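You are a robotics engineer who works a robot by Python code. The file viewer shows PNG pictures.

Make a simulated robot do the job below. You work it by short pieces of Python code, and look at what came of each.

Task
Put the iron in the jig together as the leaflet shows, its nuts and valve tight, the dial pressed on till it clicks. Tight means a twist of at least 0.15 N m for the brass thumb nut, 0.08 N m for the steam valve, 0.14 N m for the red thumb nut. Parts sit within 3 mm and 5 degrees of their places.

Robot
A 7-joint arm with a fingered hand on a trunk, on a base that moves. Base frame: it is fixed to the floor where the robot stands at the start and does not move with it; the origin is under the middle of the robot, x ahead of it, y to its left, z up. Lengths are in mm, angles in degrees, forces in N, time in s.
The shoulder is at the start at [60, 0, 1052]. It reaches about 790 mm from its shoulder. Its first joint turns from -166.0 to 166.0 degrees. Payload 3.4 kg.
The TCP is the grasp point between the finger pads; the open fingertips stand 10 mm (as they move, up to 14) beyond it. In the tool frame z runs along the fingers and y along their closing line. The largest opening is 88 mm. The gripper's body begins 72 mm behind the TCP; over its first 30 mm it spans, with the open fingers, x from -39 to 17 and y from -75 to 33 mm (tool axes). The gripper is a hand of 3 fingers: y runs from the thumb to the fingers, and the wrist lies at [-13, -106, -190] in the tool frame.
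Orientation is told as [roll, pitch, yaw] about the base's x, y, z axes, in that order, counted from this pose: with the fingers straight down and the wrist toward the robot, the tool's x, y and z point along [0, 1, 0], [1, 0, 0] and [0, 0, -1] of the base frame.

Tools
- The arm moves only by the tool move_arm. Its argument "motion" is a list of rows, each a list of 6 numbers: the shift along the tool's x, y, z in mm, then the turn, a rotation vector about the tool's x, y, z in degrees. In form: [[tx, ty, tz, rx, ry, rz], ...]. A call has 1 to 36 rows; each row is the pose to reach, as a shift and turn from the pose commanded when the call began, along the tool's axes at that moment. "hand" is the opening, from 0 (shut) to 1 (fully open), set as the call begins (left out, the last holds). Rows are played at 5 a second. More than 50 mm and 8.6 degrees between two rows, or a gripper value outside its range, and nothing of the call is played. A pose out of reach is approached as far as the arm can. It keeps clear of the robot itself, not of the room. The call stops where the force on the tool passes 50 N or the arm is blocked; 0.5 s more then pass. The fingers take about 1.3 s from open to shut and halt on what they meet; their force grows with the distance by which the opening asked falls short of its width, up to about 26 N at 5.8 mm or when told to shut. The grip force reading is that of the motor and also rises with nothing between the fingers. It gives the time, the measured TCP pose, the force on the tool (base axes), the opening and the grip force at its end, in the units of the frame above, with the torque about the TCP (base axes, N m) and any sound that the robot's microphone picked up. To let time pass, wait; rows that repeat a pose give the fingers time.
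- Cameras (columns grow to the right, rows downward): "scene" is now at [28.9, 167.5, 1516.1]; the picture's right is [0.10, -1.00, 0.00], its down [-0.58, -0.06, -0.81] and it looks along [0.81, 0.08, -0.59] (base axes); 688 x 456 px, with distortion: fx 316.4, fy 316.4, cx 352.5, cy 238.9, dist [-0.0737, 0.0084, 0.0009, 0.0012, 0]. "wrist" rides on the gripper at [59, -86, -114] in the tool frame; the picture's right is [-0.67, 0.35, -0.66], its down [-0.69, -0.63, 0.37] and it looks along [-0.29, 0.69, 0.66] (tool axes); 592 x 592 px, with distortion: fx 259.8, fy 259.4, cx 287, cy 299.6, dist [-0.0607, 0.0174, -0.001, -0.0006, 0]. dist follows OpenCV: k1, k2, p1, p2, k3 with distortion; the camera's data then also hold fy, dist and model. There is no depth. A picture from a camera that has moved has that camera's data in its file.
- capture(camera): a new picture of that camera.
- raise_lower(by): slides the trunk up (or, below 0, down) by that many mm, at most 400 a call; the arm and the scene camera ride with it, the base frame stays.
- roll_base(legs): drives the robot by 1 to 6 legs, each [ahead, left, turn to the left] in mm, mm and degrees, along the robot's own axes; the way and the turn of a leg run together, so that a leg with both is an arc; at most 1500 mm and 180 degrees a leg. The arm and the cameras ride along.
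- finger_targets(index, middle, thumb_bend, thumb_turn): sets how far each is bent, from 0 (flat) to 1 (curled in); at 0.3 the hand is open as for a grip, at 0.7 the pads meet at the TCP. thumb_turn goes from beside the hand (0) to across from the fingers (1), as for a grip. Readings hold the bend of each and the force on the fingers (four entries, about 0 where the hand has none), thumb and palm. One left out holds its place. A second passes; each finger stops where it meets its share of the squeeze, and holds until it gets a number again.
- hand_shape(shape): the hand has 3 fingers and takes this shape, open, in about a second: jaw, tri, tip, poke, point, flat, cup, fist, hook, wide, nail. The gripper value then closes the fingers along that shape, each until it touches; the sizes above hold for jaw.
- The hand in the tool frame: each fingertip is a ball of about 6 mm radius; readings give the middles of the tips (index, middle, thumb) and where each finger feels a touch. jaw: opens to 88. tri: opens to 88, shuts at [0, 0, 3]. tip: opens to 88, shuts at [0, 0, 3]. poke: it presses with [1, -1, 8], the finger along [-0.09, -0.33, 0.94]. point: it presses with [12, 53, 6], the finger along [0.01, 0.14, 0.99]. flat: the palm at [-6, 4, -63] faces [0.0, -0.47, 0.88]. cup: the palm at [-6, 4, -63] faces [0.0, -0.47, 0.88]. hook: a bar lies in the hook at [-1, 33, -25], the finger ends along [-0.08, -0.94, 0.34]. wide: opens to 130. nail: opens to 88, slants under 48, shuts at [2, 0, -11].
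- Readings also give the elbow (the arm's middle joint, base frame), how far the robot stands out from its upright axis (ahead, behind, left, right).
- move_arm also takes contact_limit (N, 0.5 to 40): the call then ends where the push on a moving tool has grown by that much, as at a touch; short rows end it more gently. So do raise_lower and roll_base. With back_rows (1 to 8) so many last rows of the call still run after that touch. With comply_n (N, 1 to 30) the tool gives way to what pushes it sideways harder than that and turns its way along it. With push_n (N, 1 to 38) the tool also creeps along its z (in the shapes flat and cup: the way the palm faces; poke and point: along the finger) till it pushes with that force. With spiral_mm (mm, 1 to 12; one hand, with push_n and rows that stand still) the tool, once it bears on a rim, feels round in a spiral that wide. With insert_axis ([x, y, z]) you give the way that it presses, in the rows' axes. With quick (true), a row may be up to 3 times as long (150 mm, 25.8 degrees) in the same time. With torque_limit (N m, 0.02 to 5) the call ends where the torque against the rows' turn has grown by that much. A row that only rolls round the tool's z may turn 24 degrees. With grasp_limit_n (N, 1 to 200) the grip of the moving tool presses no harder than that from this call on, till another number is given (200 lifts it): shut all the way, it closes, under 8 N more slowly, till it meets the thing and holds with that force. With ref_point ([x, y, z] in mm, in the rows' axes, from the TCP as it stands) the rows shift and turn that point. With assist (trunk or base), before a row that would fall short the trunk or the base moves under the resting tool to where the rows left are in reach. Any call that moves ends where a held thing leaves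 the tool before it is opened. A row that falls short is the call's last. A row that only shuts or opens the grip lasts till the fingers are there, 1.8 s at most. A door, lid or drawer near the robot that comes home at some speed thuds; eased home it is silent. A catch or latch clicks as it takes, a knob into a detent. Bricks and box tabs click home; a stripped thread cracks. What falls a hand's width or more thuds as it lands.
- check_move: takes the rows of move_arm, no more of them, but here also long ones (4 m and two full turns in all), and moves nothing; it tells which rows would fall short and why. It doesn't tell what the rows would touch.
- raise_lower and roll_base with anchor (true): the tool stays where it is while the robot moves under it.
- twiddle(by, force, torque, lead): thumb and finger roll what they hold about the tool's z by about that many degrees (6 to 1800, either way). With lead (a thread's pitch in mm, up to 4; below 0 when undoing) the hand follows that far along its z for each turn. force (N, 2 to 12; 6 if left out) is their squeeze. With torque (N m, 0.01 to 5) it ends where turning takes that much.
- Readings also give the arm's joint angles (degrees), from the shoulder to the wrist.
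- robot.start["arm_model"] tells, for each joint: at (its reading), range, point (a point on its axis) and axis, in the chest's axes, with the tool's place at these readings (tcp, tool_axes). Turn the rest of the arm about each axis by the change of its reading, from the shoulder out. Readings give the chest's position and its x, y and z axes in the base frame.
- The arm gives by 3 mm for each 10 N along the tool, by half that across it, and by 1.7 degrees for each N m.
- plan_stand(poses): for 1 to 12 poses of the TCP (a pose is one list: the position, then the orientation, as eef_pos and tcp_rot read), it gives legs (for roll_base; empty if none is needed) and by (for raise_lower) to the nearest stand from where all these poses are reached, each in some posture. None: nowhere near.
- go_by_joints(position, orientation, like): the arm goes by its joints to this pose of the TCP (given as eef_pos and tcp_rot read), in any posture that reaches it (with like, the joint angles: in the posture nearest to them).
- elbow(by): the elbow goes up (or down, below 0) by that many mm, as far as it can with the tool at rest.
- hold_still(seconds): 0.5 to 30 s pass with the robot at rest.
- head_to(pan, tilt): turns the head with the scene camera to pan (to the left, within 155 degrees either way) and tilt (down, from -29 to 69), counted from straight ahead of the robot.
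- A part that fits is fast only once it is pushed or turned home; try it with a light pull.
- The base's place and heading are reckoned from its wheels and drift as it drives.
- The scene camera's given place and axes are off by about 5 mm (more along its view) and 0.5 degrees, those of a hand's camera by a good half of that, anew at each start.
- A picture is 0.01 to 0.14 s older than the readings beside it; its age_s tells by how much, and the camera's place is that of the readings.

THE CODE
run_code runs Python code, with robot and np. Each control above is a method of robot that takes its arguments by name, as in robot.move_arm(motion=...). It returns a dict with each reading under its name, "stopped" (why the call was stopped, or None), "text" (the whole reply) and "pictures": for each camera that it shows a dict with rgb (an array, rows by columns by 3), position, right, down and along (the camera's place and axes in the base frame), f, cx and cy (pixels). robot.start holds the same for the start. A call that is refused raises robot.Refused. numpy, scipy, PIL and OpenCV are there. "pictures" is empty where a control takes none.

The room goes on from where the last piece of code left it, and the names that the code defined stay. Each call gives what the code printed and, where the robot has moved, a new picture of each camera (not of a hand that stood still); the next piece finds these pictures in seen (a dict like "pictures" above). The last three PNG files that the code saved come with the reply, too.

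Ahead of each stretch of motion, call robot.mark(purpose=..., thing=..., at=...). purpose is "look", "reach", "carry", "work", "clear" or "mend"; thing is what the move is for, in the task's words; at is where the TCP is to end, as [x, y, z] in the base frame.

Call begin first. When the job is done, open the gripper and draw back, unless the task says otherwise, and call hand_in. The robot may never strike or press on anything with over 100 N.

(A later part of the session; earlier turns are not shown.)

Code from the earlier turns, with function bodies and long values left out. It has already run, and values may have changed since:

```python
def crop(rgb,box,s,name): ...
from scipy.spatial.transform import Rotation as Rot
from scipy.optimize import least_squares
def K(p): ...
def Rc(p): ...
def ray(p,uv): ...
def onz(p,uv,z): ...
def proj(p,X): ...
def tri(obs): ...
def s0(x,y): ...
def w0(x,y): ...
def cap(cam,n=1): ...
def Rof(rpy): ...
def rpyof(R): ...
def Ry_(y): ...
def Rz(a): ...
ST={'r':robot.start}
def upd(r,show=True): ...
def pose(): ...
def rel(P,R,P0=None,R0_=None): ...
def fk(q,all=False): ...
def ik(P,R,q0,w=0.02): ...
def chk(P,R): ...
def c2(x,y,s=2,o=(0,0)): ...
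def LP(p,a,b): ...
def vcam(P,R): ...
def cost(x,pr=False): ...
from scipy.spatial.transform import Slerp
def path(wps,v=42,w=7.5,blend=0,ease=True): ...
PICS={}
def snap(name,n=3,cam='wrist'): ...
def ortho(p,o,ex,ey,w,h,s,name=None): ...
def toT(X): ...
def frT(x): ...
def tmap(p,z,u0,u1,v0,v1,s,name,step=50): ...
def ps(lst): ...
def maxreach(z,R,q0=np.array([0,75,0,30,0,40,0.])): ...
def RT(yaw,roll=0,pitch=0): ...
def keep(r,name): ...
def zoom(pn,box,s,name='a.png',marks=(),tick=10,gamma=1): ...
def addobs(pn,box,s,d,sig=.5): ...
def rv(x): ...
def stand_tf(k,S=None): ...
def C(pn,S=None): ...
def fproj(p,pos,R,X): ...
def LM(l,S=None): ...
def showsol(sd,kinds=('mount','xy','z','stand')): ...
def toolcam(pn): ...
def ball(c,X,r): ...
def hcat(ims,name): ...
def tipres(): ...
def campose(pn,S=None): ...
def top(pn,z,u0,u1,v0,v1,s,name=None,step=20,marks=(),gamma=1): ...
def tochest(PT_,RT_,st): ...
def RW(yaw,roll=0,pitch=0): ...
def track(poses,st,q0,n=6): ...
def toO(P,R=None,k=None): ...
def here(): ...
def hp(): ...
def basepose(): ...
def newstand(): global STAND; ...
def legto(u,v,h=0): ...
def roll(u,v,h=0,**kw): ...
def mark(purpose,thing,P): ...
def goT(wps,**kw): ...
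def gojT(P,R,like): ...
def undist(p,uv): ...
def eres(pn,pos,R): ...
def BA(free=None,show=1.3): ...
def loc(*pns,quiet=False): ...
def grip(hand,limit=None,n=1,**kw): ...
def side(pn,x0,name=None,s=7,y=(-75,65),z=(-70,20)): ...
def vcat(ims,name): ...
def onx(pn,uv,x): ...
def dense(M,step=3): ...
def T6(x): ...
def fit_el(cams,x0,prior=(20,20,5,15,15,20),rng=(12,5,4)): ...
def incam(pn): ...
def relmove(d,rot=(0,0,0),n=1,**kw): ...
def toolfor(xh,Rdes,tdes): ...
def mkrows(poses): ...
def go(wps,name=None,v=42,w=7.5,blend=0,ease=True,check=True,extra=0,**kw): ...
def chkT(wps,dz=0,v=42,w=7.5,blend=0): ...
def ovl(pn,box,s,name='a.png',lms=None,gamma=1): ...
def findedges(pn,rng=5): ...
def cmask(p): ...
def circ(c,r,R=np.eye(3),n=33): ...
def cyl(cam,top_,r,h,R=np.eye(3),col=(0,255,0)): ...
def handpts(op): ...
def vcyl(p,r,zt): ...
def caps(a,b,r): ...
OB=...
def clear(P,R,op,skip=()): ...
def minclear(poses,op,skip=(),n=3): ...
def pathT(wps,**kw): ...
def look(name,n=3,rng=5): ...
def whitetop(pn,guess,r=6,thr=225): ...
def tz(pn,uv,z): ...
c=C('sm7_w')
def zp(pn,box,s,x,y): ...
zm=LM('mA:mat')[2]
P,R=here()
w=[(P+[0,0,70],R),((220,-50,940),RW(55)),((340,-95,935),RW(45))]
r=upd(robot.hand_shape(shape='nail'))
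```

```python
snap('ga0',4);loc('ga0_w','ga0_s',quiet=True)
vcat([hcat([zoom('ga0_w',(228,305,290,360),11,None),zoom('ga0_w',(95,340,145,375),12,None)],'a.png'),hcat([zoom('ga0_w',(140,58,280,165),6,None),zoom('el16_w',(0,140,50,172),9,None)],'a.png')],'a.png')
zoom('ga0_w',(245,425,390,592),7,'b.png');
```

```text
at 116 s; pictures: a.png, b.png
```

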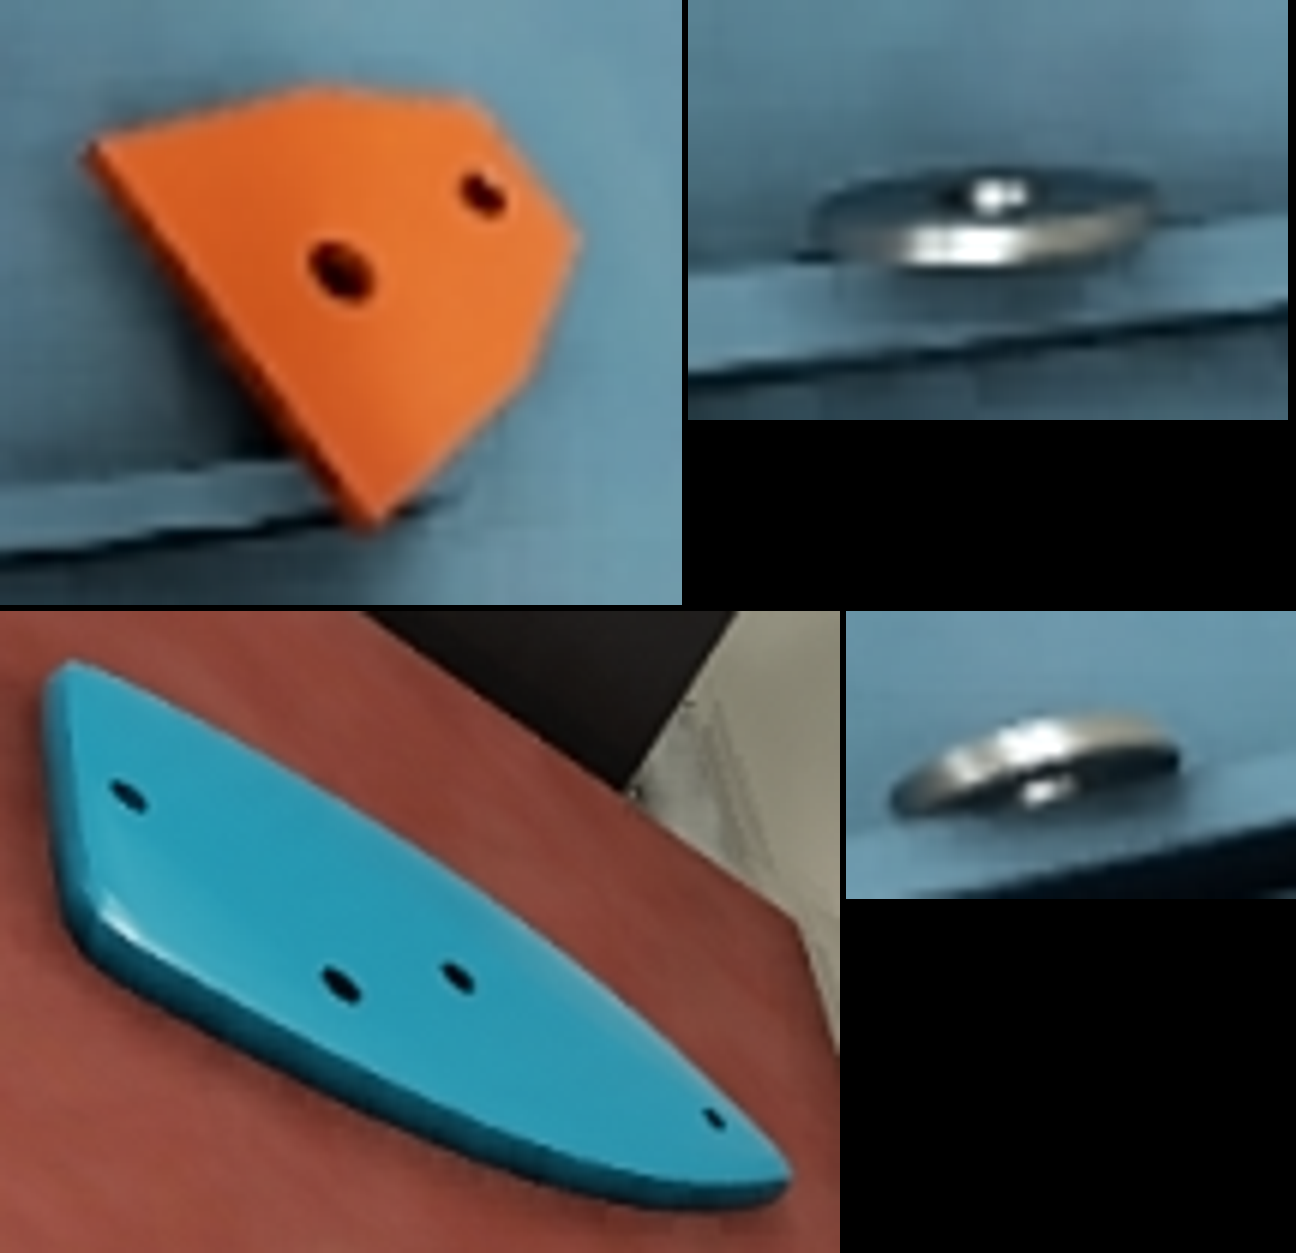

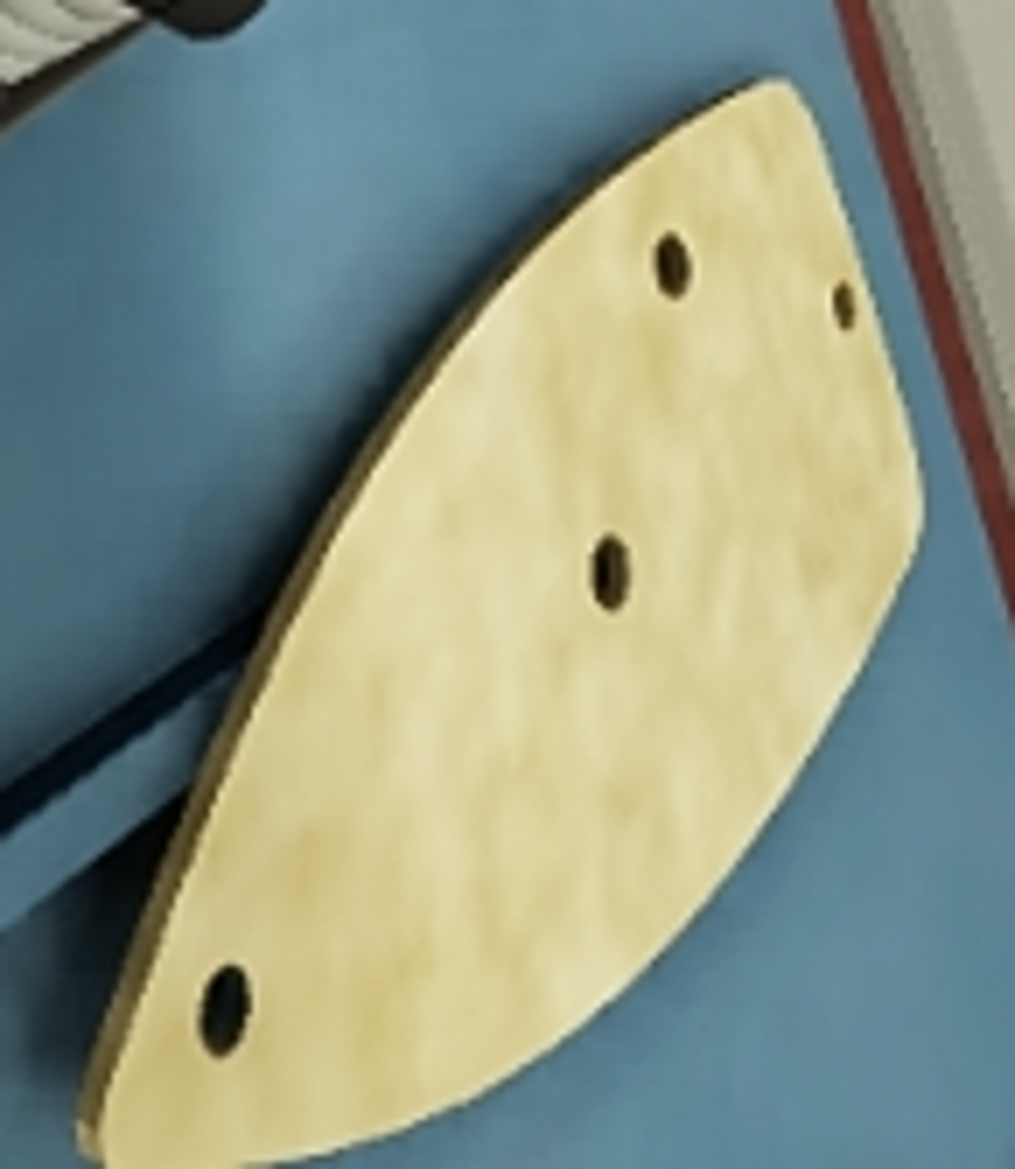

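```python
def gmodel(d):
    sr,w0,s1,w1,s2,w2,ss=d
    return {'rearL':(-sr,w0,0),'midL':(s1,w1,0),'noseL':(s2,w2,0),'noseR':(s2,-w2,0),'midR':(s1,-w1,0),'rearR':(-sr,-w0,0),'big':(0,0,0),'small':(ss,0,0)}
def mkobs(cam,box,s,d): return [(cam,k,np.array(c2(v[0],v[1],s,box))) for k,v in d.items()]
def fitpts(obs,model,x0,prior=(20,20,10,20,20,30),sig=.4,show=True):
    x0=np.array(x0,float)
    def f(x):
        R,t=T6(x);return np.r_[np.concatenate([(proj(c,R@np.array(model[k],float)+t)[0]-uv)/sig for c,k,uv in obs]),(x-x0)/np.array(prior)]
    s=least_squares(f,x0,loss='soft_l1')
    if show: print('fit',s.x.round(2),'rms %.2f px'%(sig*np.sqrt(np.mean(s.fun[:-6]**2))),'sd',np.sqrt(np.diag(np.linalg.inv(s.jac.T@s.jac))).round(2))
    return s.x
og=mkobs(C('ga0_w'),(228,305),11,dict(rearL=(100,143),midL=(320,85),noseL=(478,97),noseR=(581,232),midR=(530,372),rearR=(378,520),big=(341,271),small=(484,195)))+mkobs(C('el1_w'),(90,80),9,dict(rearL=(110,186),midL=(272,119),noseL=(430,117),noseR=(600,208),midR=(622,300),rearR=(566,416),big=(404,251),small=(489,182)))+mkobs(C('el14_w'),(0,15),7,dict(noseR=(112,125),midR=(219,268),rearR=(226,415)))
def f(x):
    R,t=T6(x[:6]);m=gmodel(x[6:]);return np.concatenate([proj(c,R@np.array(m[k])+t)[0]-uv for c,k,uv in og])
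s=least_squares(f,[440,60,836,-14,5,25,17,22,10,17,29,9.5,22.8]);print(s.x,np.sqrt(np.mean(s.fun**2)))
xg=s.x[:6];GM=gmodel(s.x[6:]);R,t=T6(xg)
for k,v in GM.items(): print(k,R@np.array(v)+t)
cv={k:c2(*v,6,(140,58)) for k,v in dict(rear=(128,797-611),pipe=(341,985-611),mid=(458,978-611),front=(714,1118-611)).items()}
for z in (830,833): print(z,{k:onz(C('ga0_w'),v,z).round(1).tolist() for k,v in cv.items()})
mi={k:c2(*v,7,(245,425)) for k,v in dict(rear=(845,307),pipe=(673,266),mid=(610,573),front=(226,1011)).items()}
m1=dict(rear=(274.5,177.5),pipe=(236.8,162.5),mid=(238,195),front=(171.3,226.8))
for k in mi: print(k,*tri([(C('ga0_w'),mi[k]),(C('sm1_w'),m1[k])]))
```

```text
[441.1   56.26 834.97 -11.14   5.04  20.79  15.76  22.08  12.88  18.47  32.11   9.47  23.72] 0.589379315504601
rearL [418.39  70.82 832.11]
midL [446.37  77.64 830.29]
noseL [467.55  76.25 830.33]
noseR [474.45  58.98 833.97]
midR [459.82  43.99 837.39]
rearR [434.47  30.57 840.61]
big [441.1   56.26 834.97]
small [463.19  64.65 832.89]
830 {'rear': [366.5, 381.1, 830.0], 'pipe': [411.6, 355.4, 830.0], 'mid': [445.4, 382.4, 830.0], 'front': [526.4, 384.3, 830.0]}
833 {'rear': [365.2, 375.8, 833.0], 'pipe': [409.7, 350.5, 833.0], 'mid': [443.0, 377.1, 833.0], 'front': [522.8, 378.9, 833.0]}
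rear [ 559.45 -125.55  833.19] [0.09, 0.09]
pipe [ 514.09 -101.64  836.26] [0.31, 0.31]
mid [ 482.16 -130.37  838.3 ] [0.16, 0.16]
front [ 402.06 -135.13  844.57] [0.51, 0.51]
at 116 s; pictures: none, as the robot has not moved
```

```python
for k in ('el2_w','el12_w'): findedges(k,4);BA(lambda q:q==('noise',k))
hA,e=tri([(C('ga0_w'),(82.3,499.5)),(C('el1_w'),(79,267.3)),(C('el2_w'),(59.3,201.5))]);print(hA,e)
hB=onz(C('sm3_w'),(91,26.5),hA[2]);print(hB,onz(C('sm1_w'),(83,61),hA[2]),np.linalg.norm(hB-hA))
def hmodel(A,B,s1=24,s2=42,zt=52):
    d=(B-A)/np.linalg.norm(B-A);return np.array([A+d*s1,A+d*s2+[0,0,zt],B-d*s2+[0,0,zt],B-d*s1])
HM_=hmodel(hA,hB)
def tube(c,M,r):
    out=[(proj(c,dense(M,4)),(0,255,0),'l')]
    for q in M[1:3]: out.append((ball(c,q,r),(255,0,0),'l'))
    return out
hcat([zoom('el1_w',(40,110,220,300),4,None,tube(C('el1_w'),HM_,11)),zoom('sl2_w',(300,190,420,270),6,None,tube(C('sl2_w'),HM_,11))],'a.png');
zoom('sl7_w',(315,175,450,270),6,'b.png',tube(C('sl7_w'),HM_,11));
```

```text
el2_w [('pB:table', 'pC:table', -0.6)]
[288.37 -40.38 832.72] [0.94, 0.63, 0.65]
[442.89  -4.59 832.72] [443.4   -5.66 832.72] 158.61296016057292
at 116 s; pictures: a.png, b.png
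```

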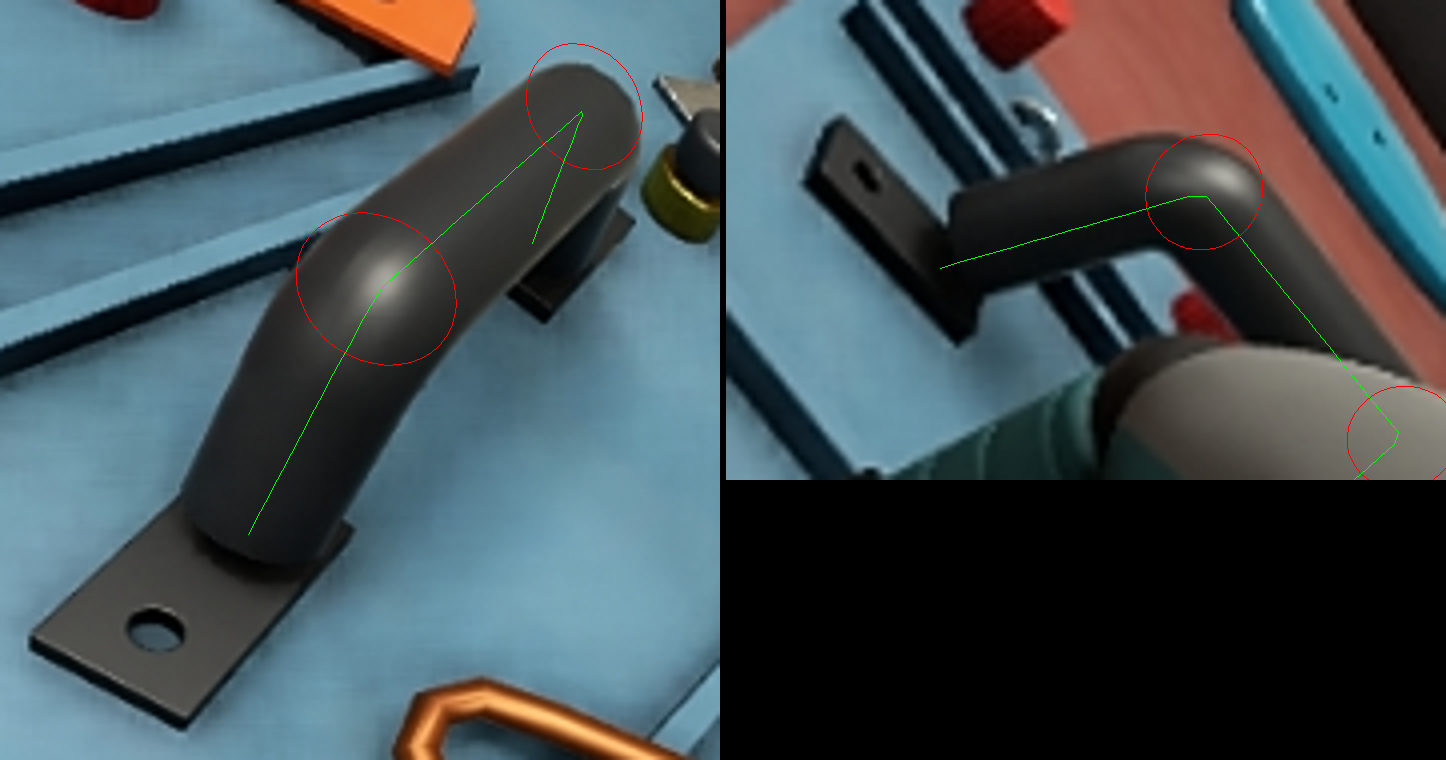

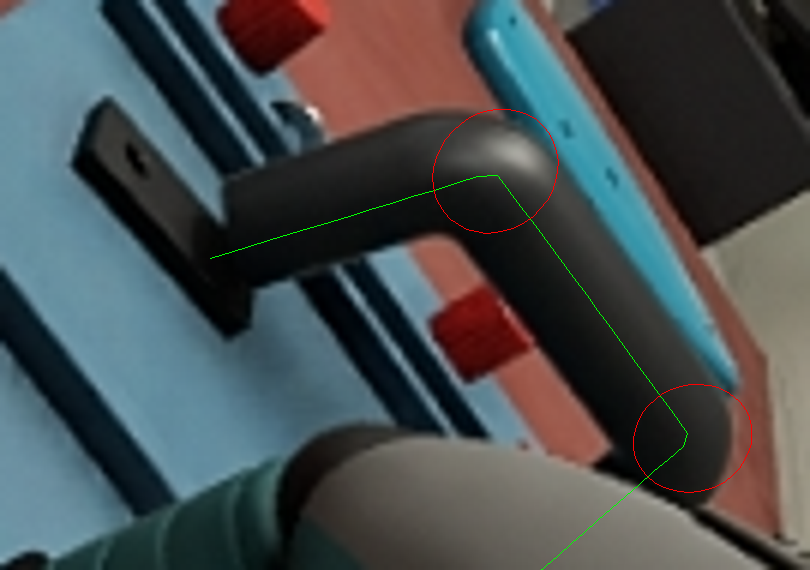

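```python
import inspect
names=[k for k,v in globals().items() if callable(v) and getattr(v,'__module__',None) in ('__main__',None) and not k.startswith('_')]
p=snap('g0');q_=snap('g0',cam='scene')
zoom('g0_w',(0,0,592,592),2,'a.png');zoom('g0_s',(0,0,688,456),2,'b.png');hp();print(list(PICS.keys()))
print(ST['r']['text'])
```

```text
T: [375.3  18.7 933.8] yaw 45.1 roll 0.1 pitch -0.6 q [-4, 24, -4, 84, 37, 50, -64] chest z 960.1
['leaf_w', 's3_s', 'jig1_w', 'st_s', 'st_w', 's2_s', 's4_s', 'el1_w', 'el1_s', 'el2_w', 'el3_w', 'el4_w', 'el4_s', 'el5_w', 'el5_s', 'el6_w', 'el6_s', 'el7_w', 'el8_w', 'el9_w', 'el10_w', 'el10_s', 'el11_w', 'el11_s', 'el12_w', 'el13_w', 'el14_w', 'el15_w', 'el16_w', 'el16_s', 'el17_w', 'el18_w', 'el19_w', 'el20_w', 'el21_w', 'el22_w', 'el23_w', 'el24_w', 'el25_w', 'el26_w', 'sl1_w', 'sl1_s', 'sl2_w', 'sl3_w', 'sl4_w', 'sl5_w', 'sl6_w', 'sl7_w', 'sl8_w', 'sl9_w', 'sl10_w', 'sl11_w', 'sl12_w', 'sm1_w', 'sm2_w', 'sm3_w', 'sm4_w', 'sm5_w', 'sm6_w', 'sm7_w', 'ga0_w', 'ga0_s', 'g0_w', 'g0_s']
time: 115.2
eef_pos: [752.8, 314.5, 933.8]
tcp_rot: [0.1, -0.6, 56.2]
contact_force: [-0.3, 0.5, 0.3]
ft_torque: [0.03, 0.0, 0.02]
opening: 76.4
grasp_force: 0.1
shape: nail
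bend: [0.32, 0.91, 0.33, 0.98]
finger forces: [0.0, 0.1, 0.0, 0.1, 0.0, 0.1]
fingertips: [[1.2, 49.5, 2.3], [-8.1, -2.9, -37.7], [-0.9, -48.8, 2.6]]
joint angles: [-3.8, 23.9, -4.1, 84.1, 36.8, 49.6, -63.5]
elbow: [403.4, 161.0, 1186.1]
trunk travel left (down, up): [-435.0, 155.0]
robot x, y, heading: [213.0, 114.7, 11.3]
stands out: [613.0, 259.0, 270.0, 280.0]
chest position: [211.3, 116.8, 960.1]
chest axes: [[0.9814, 0.1918, 0.0001], [-0.1918, 0.9814, -0.0006], [-0.0002, 0.0006, 1.0]]
head pan, tilt: [-11.9, 62.1]
at 116 s; pictures: a.png, b.png
```

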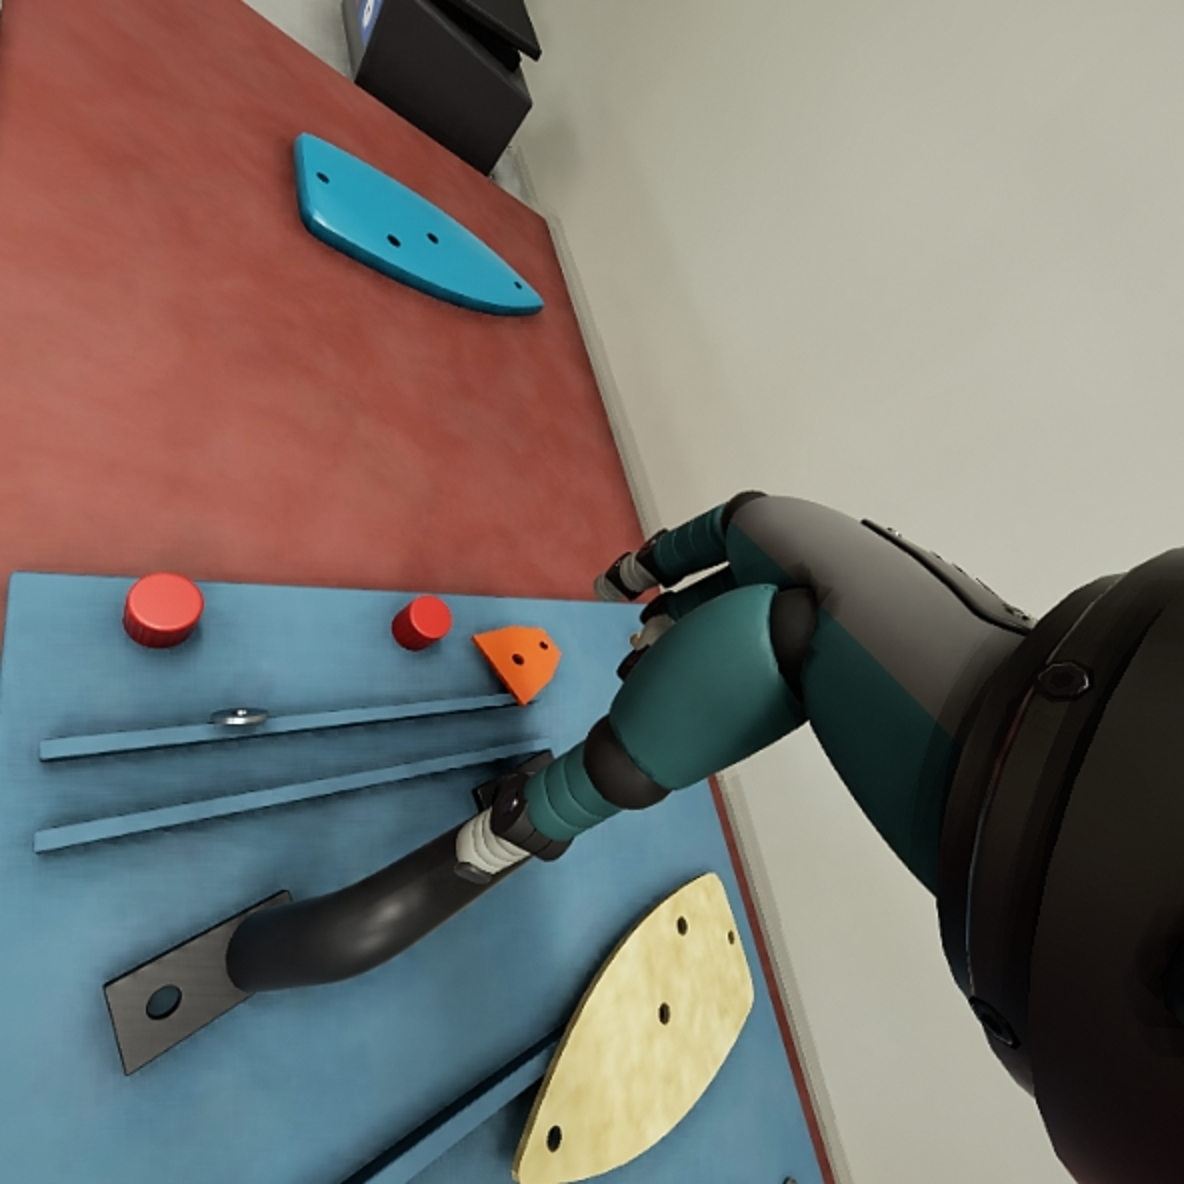

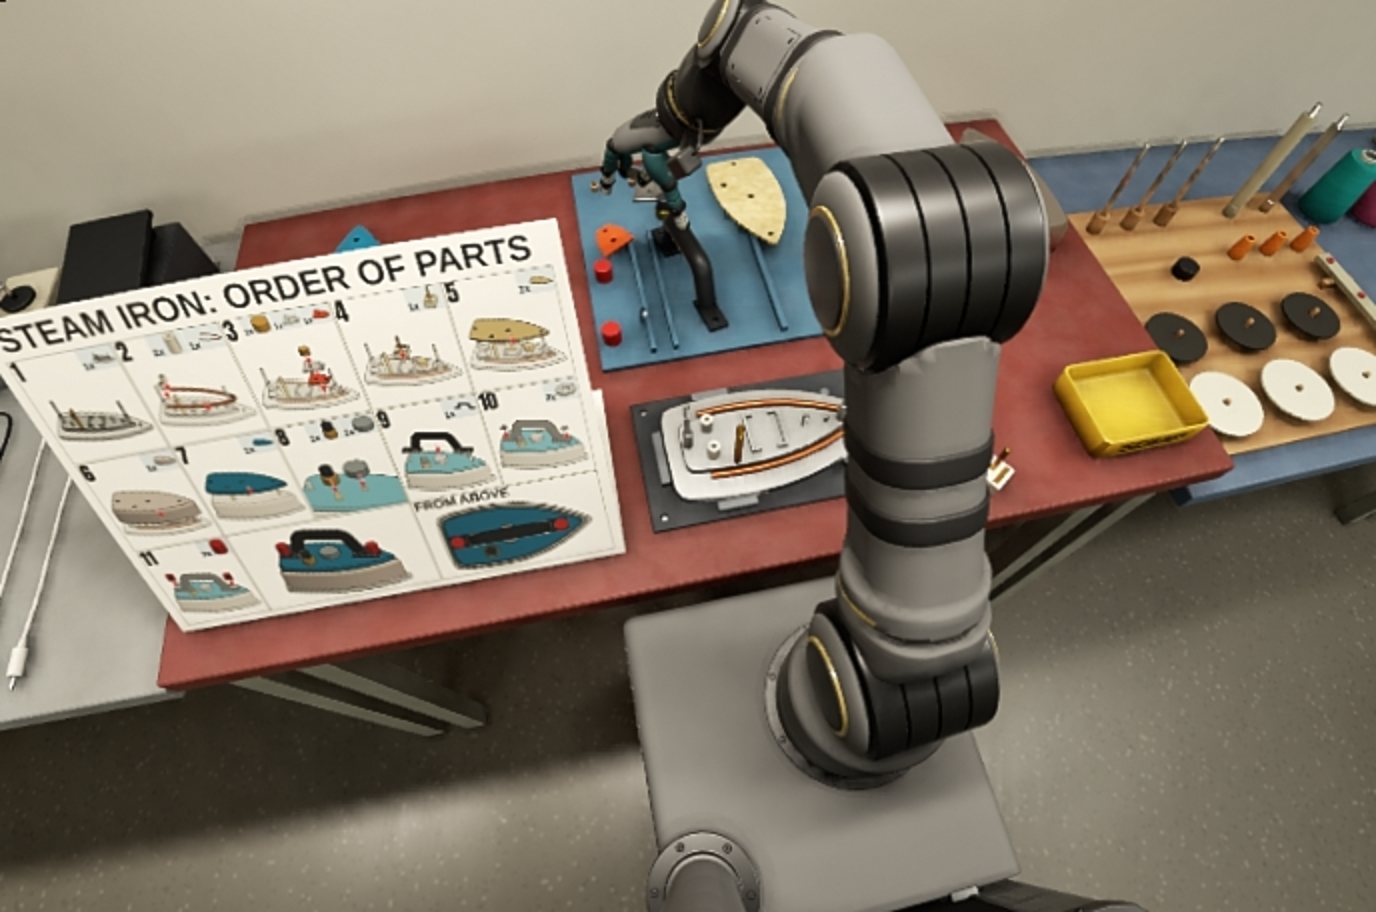

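```python
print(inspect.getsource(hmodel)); print(xg,GM)
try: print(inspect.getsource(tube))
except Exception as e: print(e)
print(type(HM_), [np.shape(h) for h in HM_] if isinstance(HM_,(list,tuple)) else np.shape(HM_))
P,R=look('g1')
Rg,tg=T6(xg)
pts=np.array([Rg@np.array(GM[k])+tg for k in ['rearL','midL','noseL','noseR','midR','rearR','rearL']])
zoom('g1_w',(215,290,305,380),10,'a.png',[(proj(C('g1_w'),pts),(0,255,0),'l')])
top('g1_w',836,400,500,-10,100,9,'b.png',step=10)
```

```text
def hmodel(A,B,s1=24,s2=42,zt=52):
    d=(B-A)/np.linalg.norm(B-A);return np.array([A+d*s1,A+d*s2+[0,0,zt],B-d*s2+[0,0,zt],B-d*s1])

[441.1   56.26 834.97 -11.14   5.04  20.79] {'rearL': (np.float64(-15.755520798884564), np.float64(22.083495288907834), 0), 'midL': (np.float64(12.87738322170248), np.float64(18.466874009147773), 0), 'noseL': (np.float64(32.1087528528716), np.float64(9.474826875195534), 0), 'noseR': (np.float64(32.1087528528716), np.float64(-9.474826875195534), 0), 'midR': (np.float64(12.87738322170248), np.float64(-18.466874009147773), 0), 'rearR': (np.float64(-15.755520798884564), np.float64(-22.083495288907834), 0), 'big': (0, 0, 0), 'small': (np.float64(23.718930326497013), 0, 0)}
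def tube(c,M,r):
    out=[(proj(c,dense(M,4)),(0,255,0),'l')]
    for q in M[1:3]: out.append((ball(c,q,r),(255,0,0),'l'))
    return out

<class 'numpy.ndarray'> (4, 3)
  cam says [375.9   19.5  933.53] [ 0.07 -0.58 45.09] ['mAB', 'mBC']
at 116 s; pictures: a.png, b.png
```

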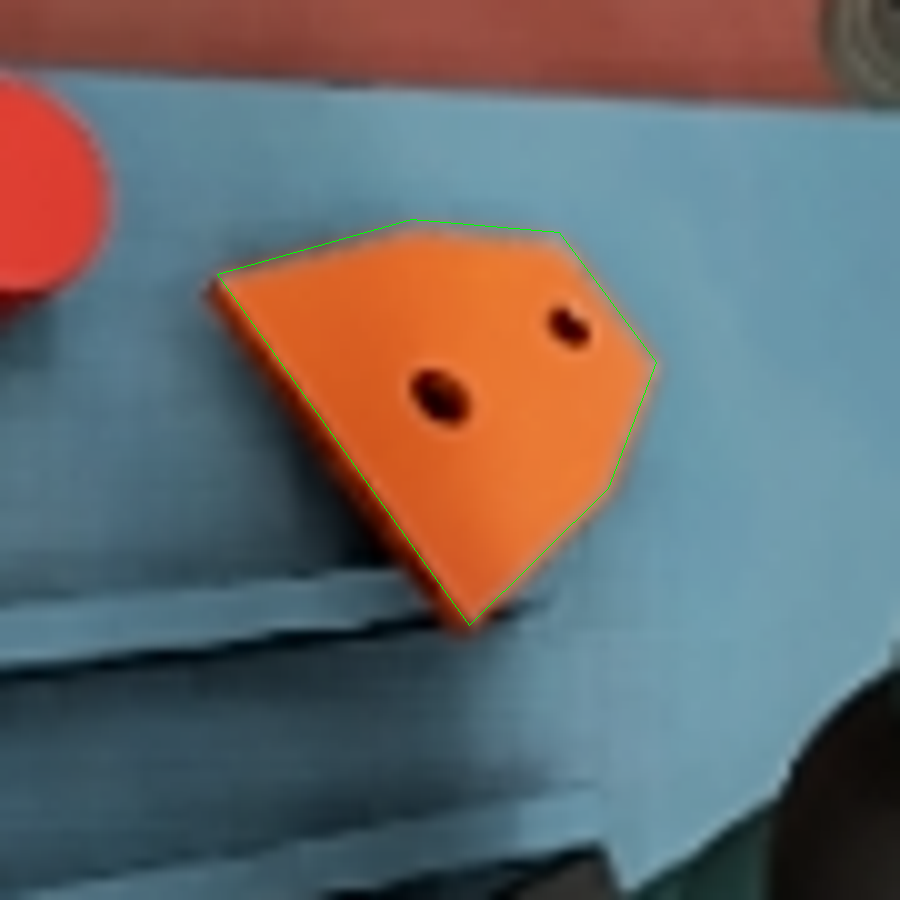

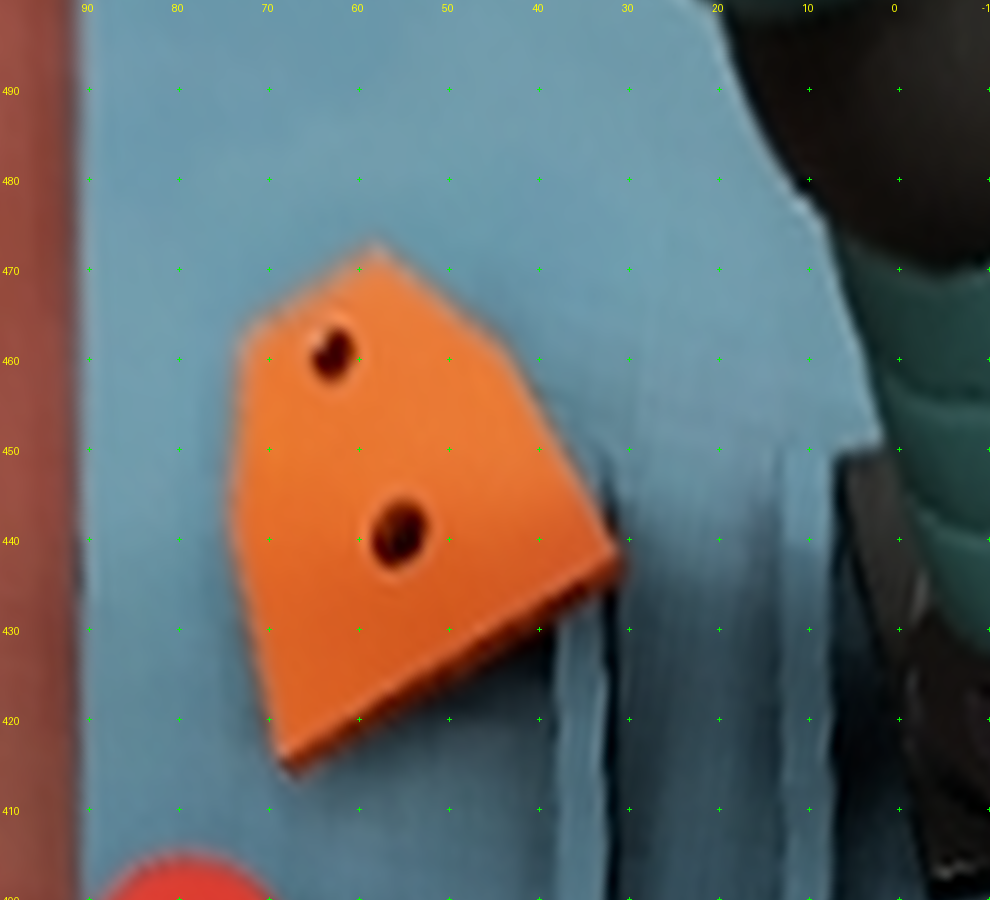

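```python
OB['handle']=caps(HM_[1],HM_[2],11.5);OB['h2']=caps(HM_[0],HM_[1],11.5);OB['h3']=caps(HM_[2],HM_[3],11.5);OB['valve']=vcyl((478,-15.6),11,857)
OB['red1']=vcyl((290,80),10,852);OB['red2']=vcyl((390,78),11,852)
def crossR(yawp,rollp,lean):
    """tool y = part's left, tool x = -axis; lean (from vertical) toward the part's rear"""
    Rp=Rot.from_euler('xyz',[rollp,0,yawp],degrees=True).as_matrix();L=np.radians(lean)
    z=np.array([np.sin(L),0,-np.cos(L)]);y=np.array([0,1.,0]);return Rp@np.c_[np.cross(y,z),y,z]
Pc=Rg@np.array([6.5,0,-3])+tg
for lean in (6,10,13,16,20):
    R=crossR(20.8,-7,lean);P=Pc-R[:,2]*8
    print(lean,P.round(1),rpyof(R).round(1),chkT([(P-R[:,2]*30,R),(P+R[:,2]*4,R)]),minclear([(P,R)],50))
```

```text
6 [446.   58.5 839.4] [ -6.    7.  110.8] would fall short: row 8, 9, 10, 11 (row 8: the arm is stretched; short by 8.0 mm and 5.0 degrees; no clear posture reaches the last pose from here; it does with the base 100.0 mm ahead and 0.0 to the left; it does with the tool turned by [16.0, -25.0, 4.0] degrees about the base axes; with assist the robot looks for a place from which the rows are in reach) [('red2', 20.2), ('valve', 29.0), ('h3', 37.6)]
10 [445.5  58.3 839.3] [-10.    7.  110.8] would fall short: row 9, 10, 11 (row 9: the arm is stretched; short by 9.0 mm and 6.0 degrees; no clear posture reaches the last pose from here; it does with the base 100.0 mm ahead and 0.0 to the left; it does with the tool turned by [16.0, -25.0, 4.0] degrees about the base axes; with assist the robot looks for a place from which the rows are in reach) [('red2', 18.1), ('valve', 29.2), ('handle', 36.0)]
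13 [445.1  58.2 839.2] [-13.    7.  110.8] would fall short: row 10, 11 (row 10: the arm is stretched; short by 20.0 mm and 4.0 degrees; no clear posture reaches the last pose from here; it does with the base 100.0 mm ahead and 0.0 to the left; it does with the tool turned by [16.0, -25.0, 4.0] degrees about the base axes; with assist the robot looks for a place from which the rows are in reach) [('red2', 16.2), ('valve', 29.3), ('handle', 32.3)]
16 [444.7  58.  839.1] [-16.    7.  110.8] every row is in reach [('red2', 14.3), ('handle', 28.4), ('valve', 29.5)]
20 [444.2  57.8 838.9] [-20.    7.  110.8] every row is in reach [('red2', 11.8), ('handle', 23.1), ('h3', 25.8)]
at 116 s; pictures: scene, wrist
```

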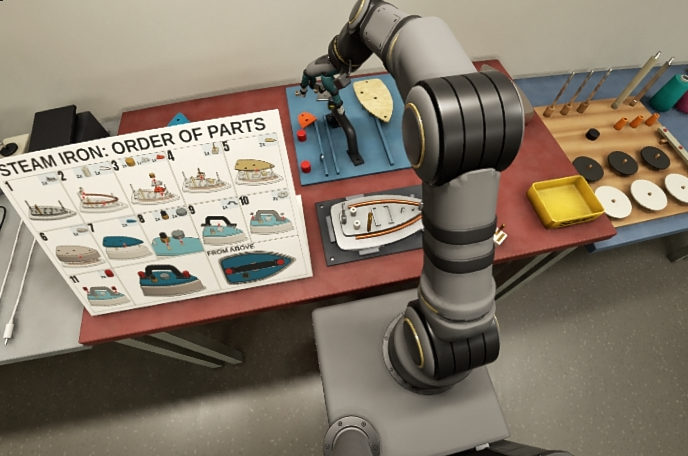

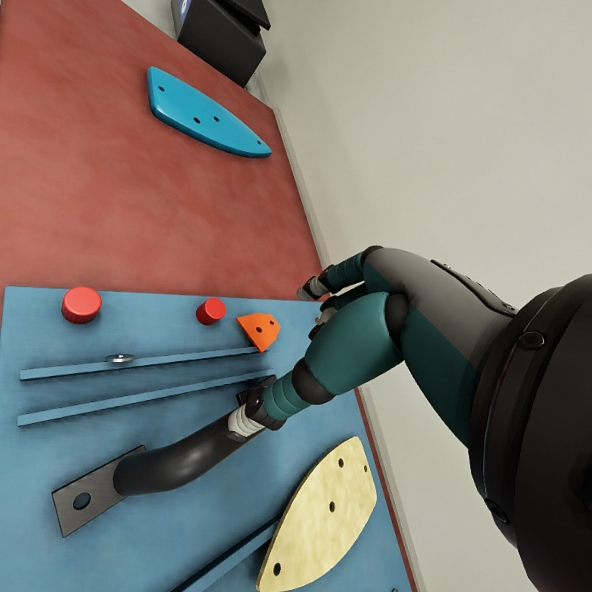

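```python
R=crossR(20.8,-7,17);P=Pc-R[:,2]*8
Ppre=P-R[:,2]*22
mid=(np.array([425,52,895.]),Slerp([0,1],Rot.from_matrix([here()[1],R]))(.75).as_matrix())
wps=[mid,(Ppre,R)]
print(minclear(pathT(wps,blend=1),60))
mark('reach','orange gasket',P)
goT(wps,blend=1,hand=0.58,extra=1)
print(ST['r']['fingertips'],ST['r']['bend'],ST['r']['opening'])
look('g2');zoom('g2_w',(150,250,400,500),4,'a.png')
```

```text
[('handle', 11.5), ('h3', 11.5), ('red2', 14.9)]
t 118.3 pos [806.2, 365.3, 858.4] rot [-16.7, 7.2, 121.8] F [-1.1, -0.4, -0.5] T [-0.01, -0.03, 0.02] open 53.1 gf 3.7 stop None
    {"joints allow a turn about the tool's z of": [210.0, 0.0]}
  T: [437.5  58.3 858.4] yaw 110.7 roll -16.7 pitch 7.2 q [-2, 65, 7, 29, 27, 82, -116] chest z 960.2
[[0.9, 27.8, -8.9], [-7.8, -2.6, -46.6], [0.1, -29.6, -6.1]] [0.56, 0.98, 0.37, 1.0] 53.1
  cam says [436.86  58.27 859.45] [-16.61   7.09 110.79] ['mAB', 'mBC', 'mDA']
at 118 s; pictures: scene, wrist, a.png
```

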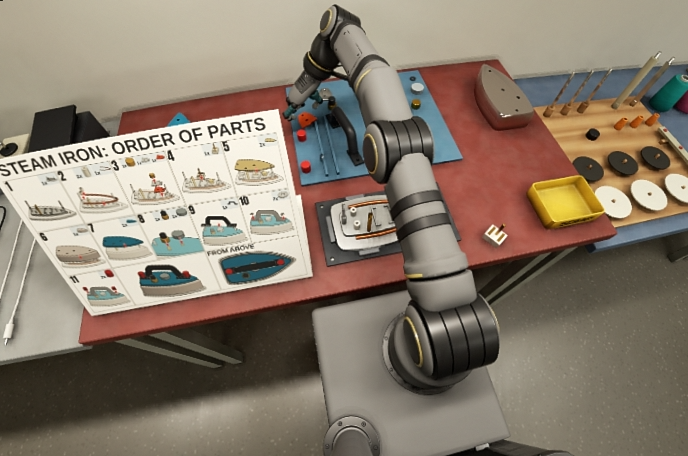

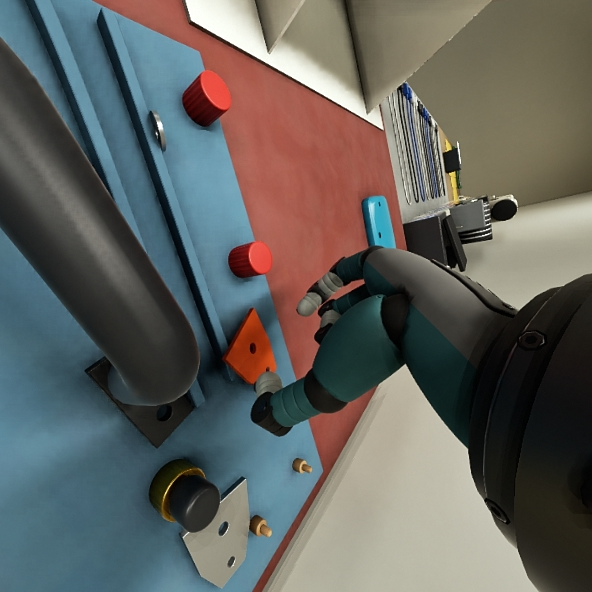

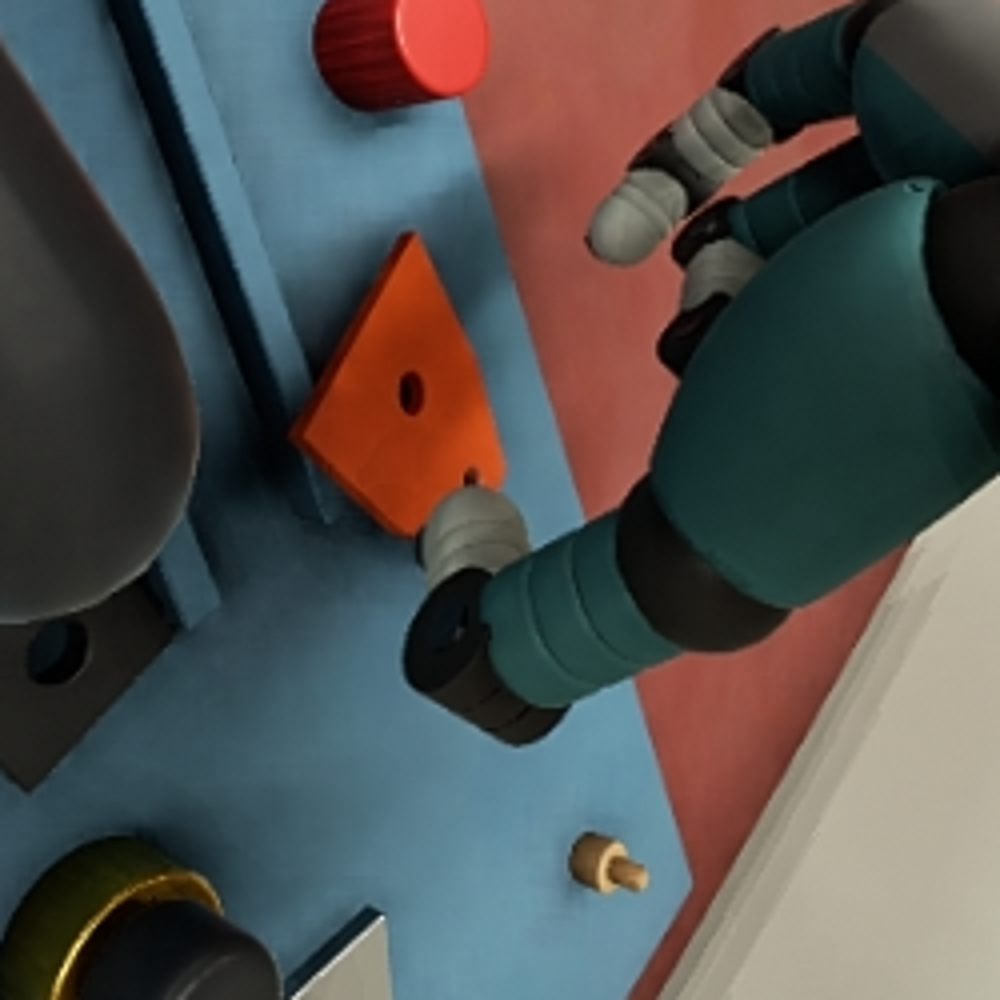

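```python
print(robot.capture(camera='wrist').keys())
c=toolcam('g2_w');T=np.array(ST['r']['fingertips'])
mk=[(ball(c,T[0],5.5),(0,255,0),'l'),(ball(c,T[2],5.5),(0,255,0),'l')]
pts=np.array([Rg@np.array(GM[k])+tg for k in ['rearL','midL','noseL','noseR','midR','rearR','rearL']])
mk.append((proj(C('g2_w'),pts),(0,255,255),'l'))
zoom('g2_w',(215,280,335,400),9,'a.png',mk,gamma=.7)
zoom('g2_w',(215,280,335,400),9,'b.png',gamma=.7)
```

```text
dict_keys(['stopped', 'text', 'taken', 'pictures'])
at 118 s; pictures: a.png, b.png
```

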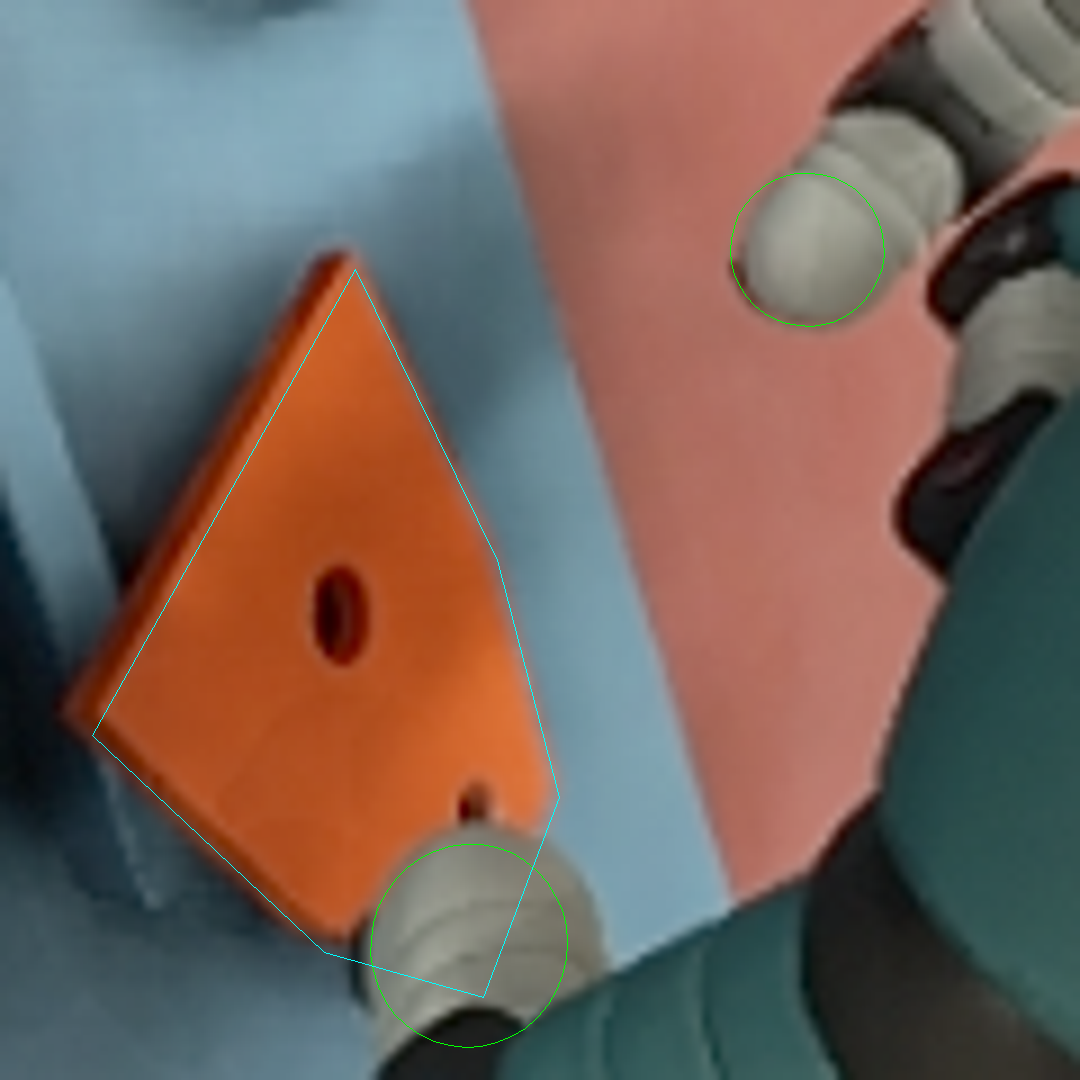

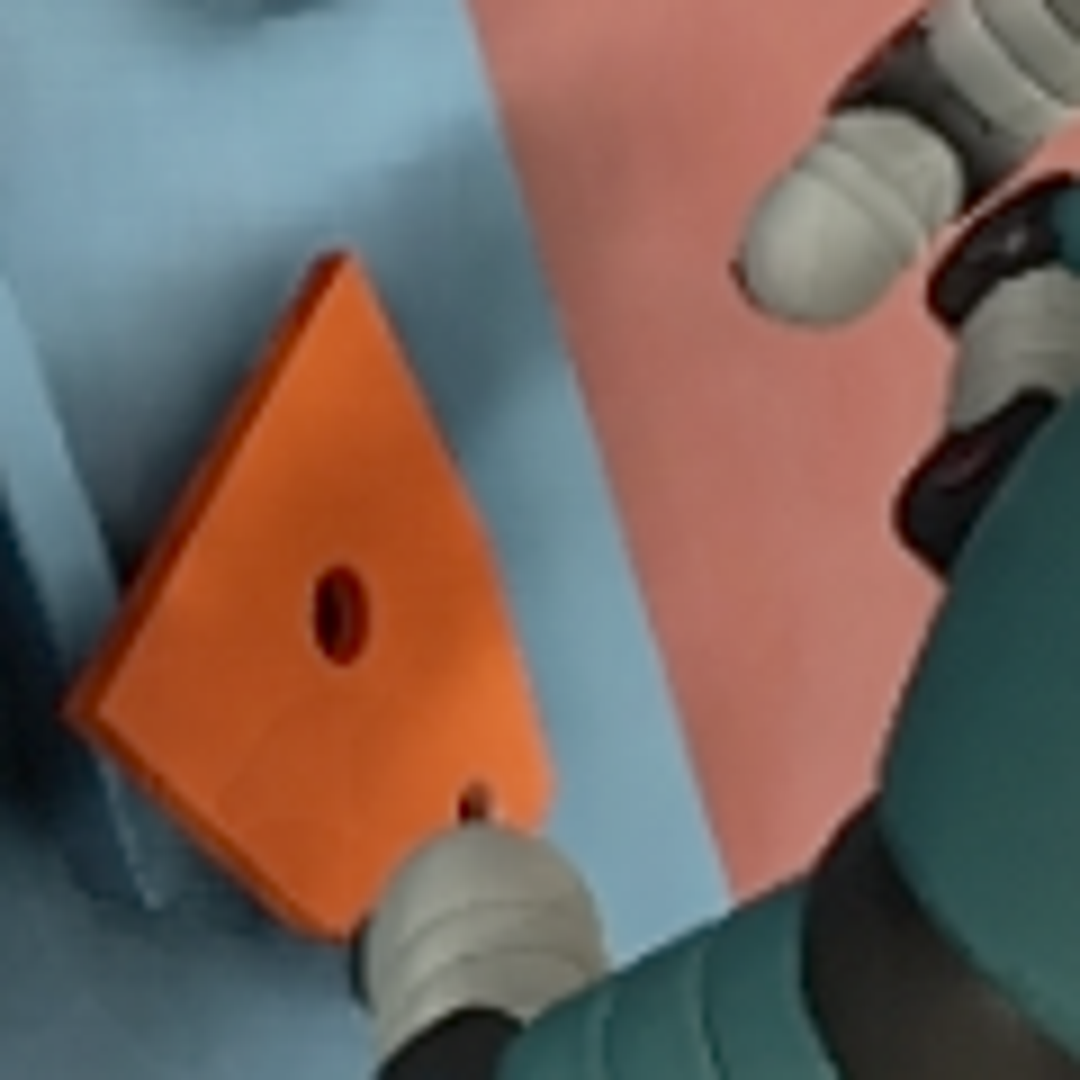

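```python
o1=mkobs(C('g1_w'),(215,290),10,dict(rearL=(216,284),midL=(420,237),noseL=(562,249),noseR=(655,367),midR=(612,490),rearR=(472,622),big=(441,397),small=(569,327)))
o2=mkobs(C('g2_w'),(215,280),9,dict(rearL=(350,255),midL=(490,535),noseL=(555,778),midR=(335,928),rearR=(101,712),big=(342,615),small=(474,803)))
d0=np.array([15.8,22,12.9,18.4,32.1,9.5,23.2])
def f(x):
    R_,t_=T6(x[:6]);M=gmodel(x[6:])
    return np.r_[np.concatenate([(proj(c,R_@np.array(M[k],float)+t_)[0]-uv)/.4 for c,k,uv in o1+o2]),(x[6:]-d0)/1.]
s=least_squares(f,np.r_[xg,d0],loss='soft_l1');print(s.x.round(2),np.sqrt(np.mean(s.fun**2))*.4,np.sqrt(np.diag(np.linalg.inv(s.jac.T@s.jac))).round(2))
xg2=s.x[:6];GM2=gmodel(s.x[6:])
x2=fitpts(o2,GM2,xg2,prior=(1,1,1,3,3,3))
Rg,tg=T6(x2)
for k in GM2: print(k,(Rg@np.array(GM2[k],float)+tg).round(1))
Pt,Rt=incam('g2_w');print('in tool',(Rt.T@(Rg@np.array([6.5,0,0])+tg-Pt)).round(1),Rot.from_matrix(Rt.T@Rg).as_matrix().round(3))
```

```text
[438.67  54.68 837.99 -13.2    4.49  20.67  15.46  21.61  12.13  17.84  30.55   8.9   22.08] 0.3766121230672986 [0.36 0.31 0.41 0.75 0.95 0.45 0.39 0.28 0.47 0.31 0.74 0.34 0.62]
fit [438.62  54.7  837.85 -12.88   4.74  20.96] rms 0.27 px sd [0.33 0.47 0.61 0.55 0.51 0.34]
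rearL [416.3  68.7 834.3]
midL [443.4  75.2 832.9]
noseL [463.8  73.6 833.3]
noseR [470.3  57.5 837.3]
midR [456.4  42.9 840.8]
rearR [432.1  29.7 843.9]
big [438.6  54.7 837.8]
small [459.2  62.6 836. ]
in tool [-0.2 -1.2 23.5] [[-0.93  0.05 -0.36]
 [ 0.01  0.99  0.1 ]
 [ 0.36  0.09 -0.93]]
at 118 s; pictures: none, as the robot has not moved
```

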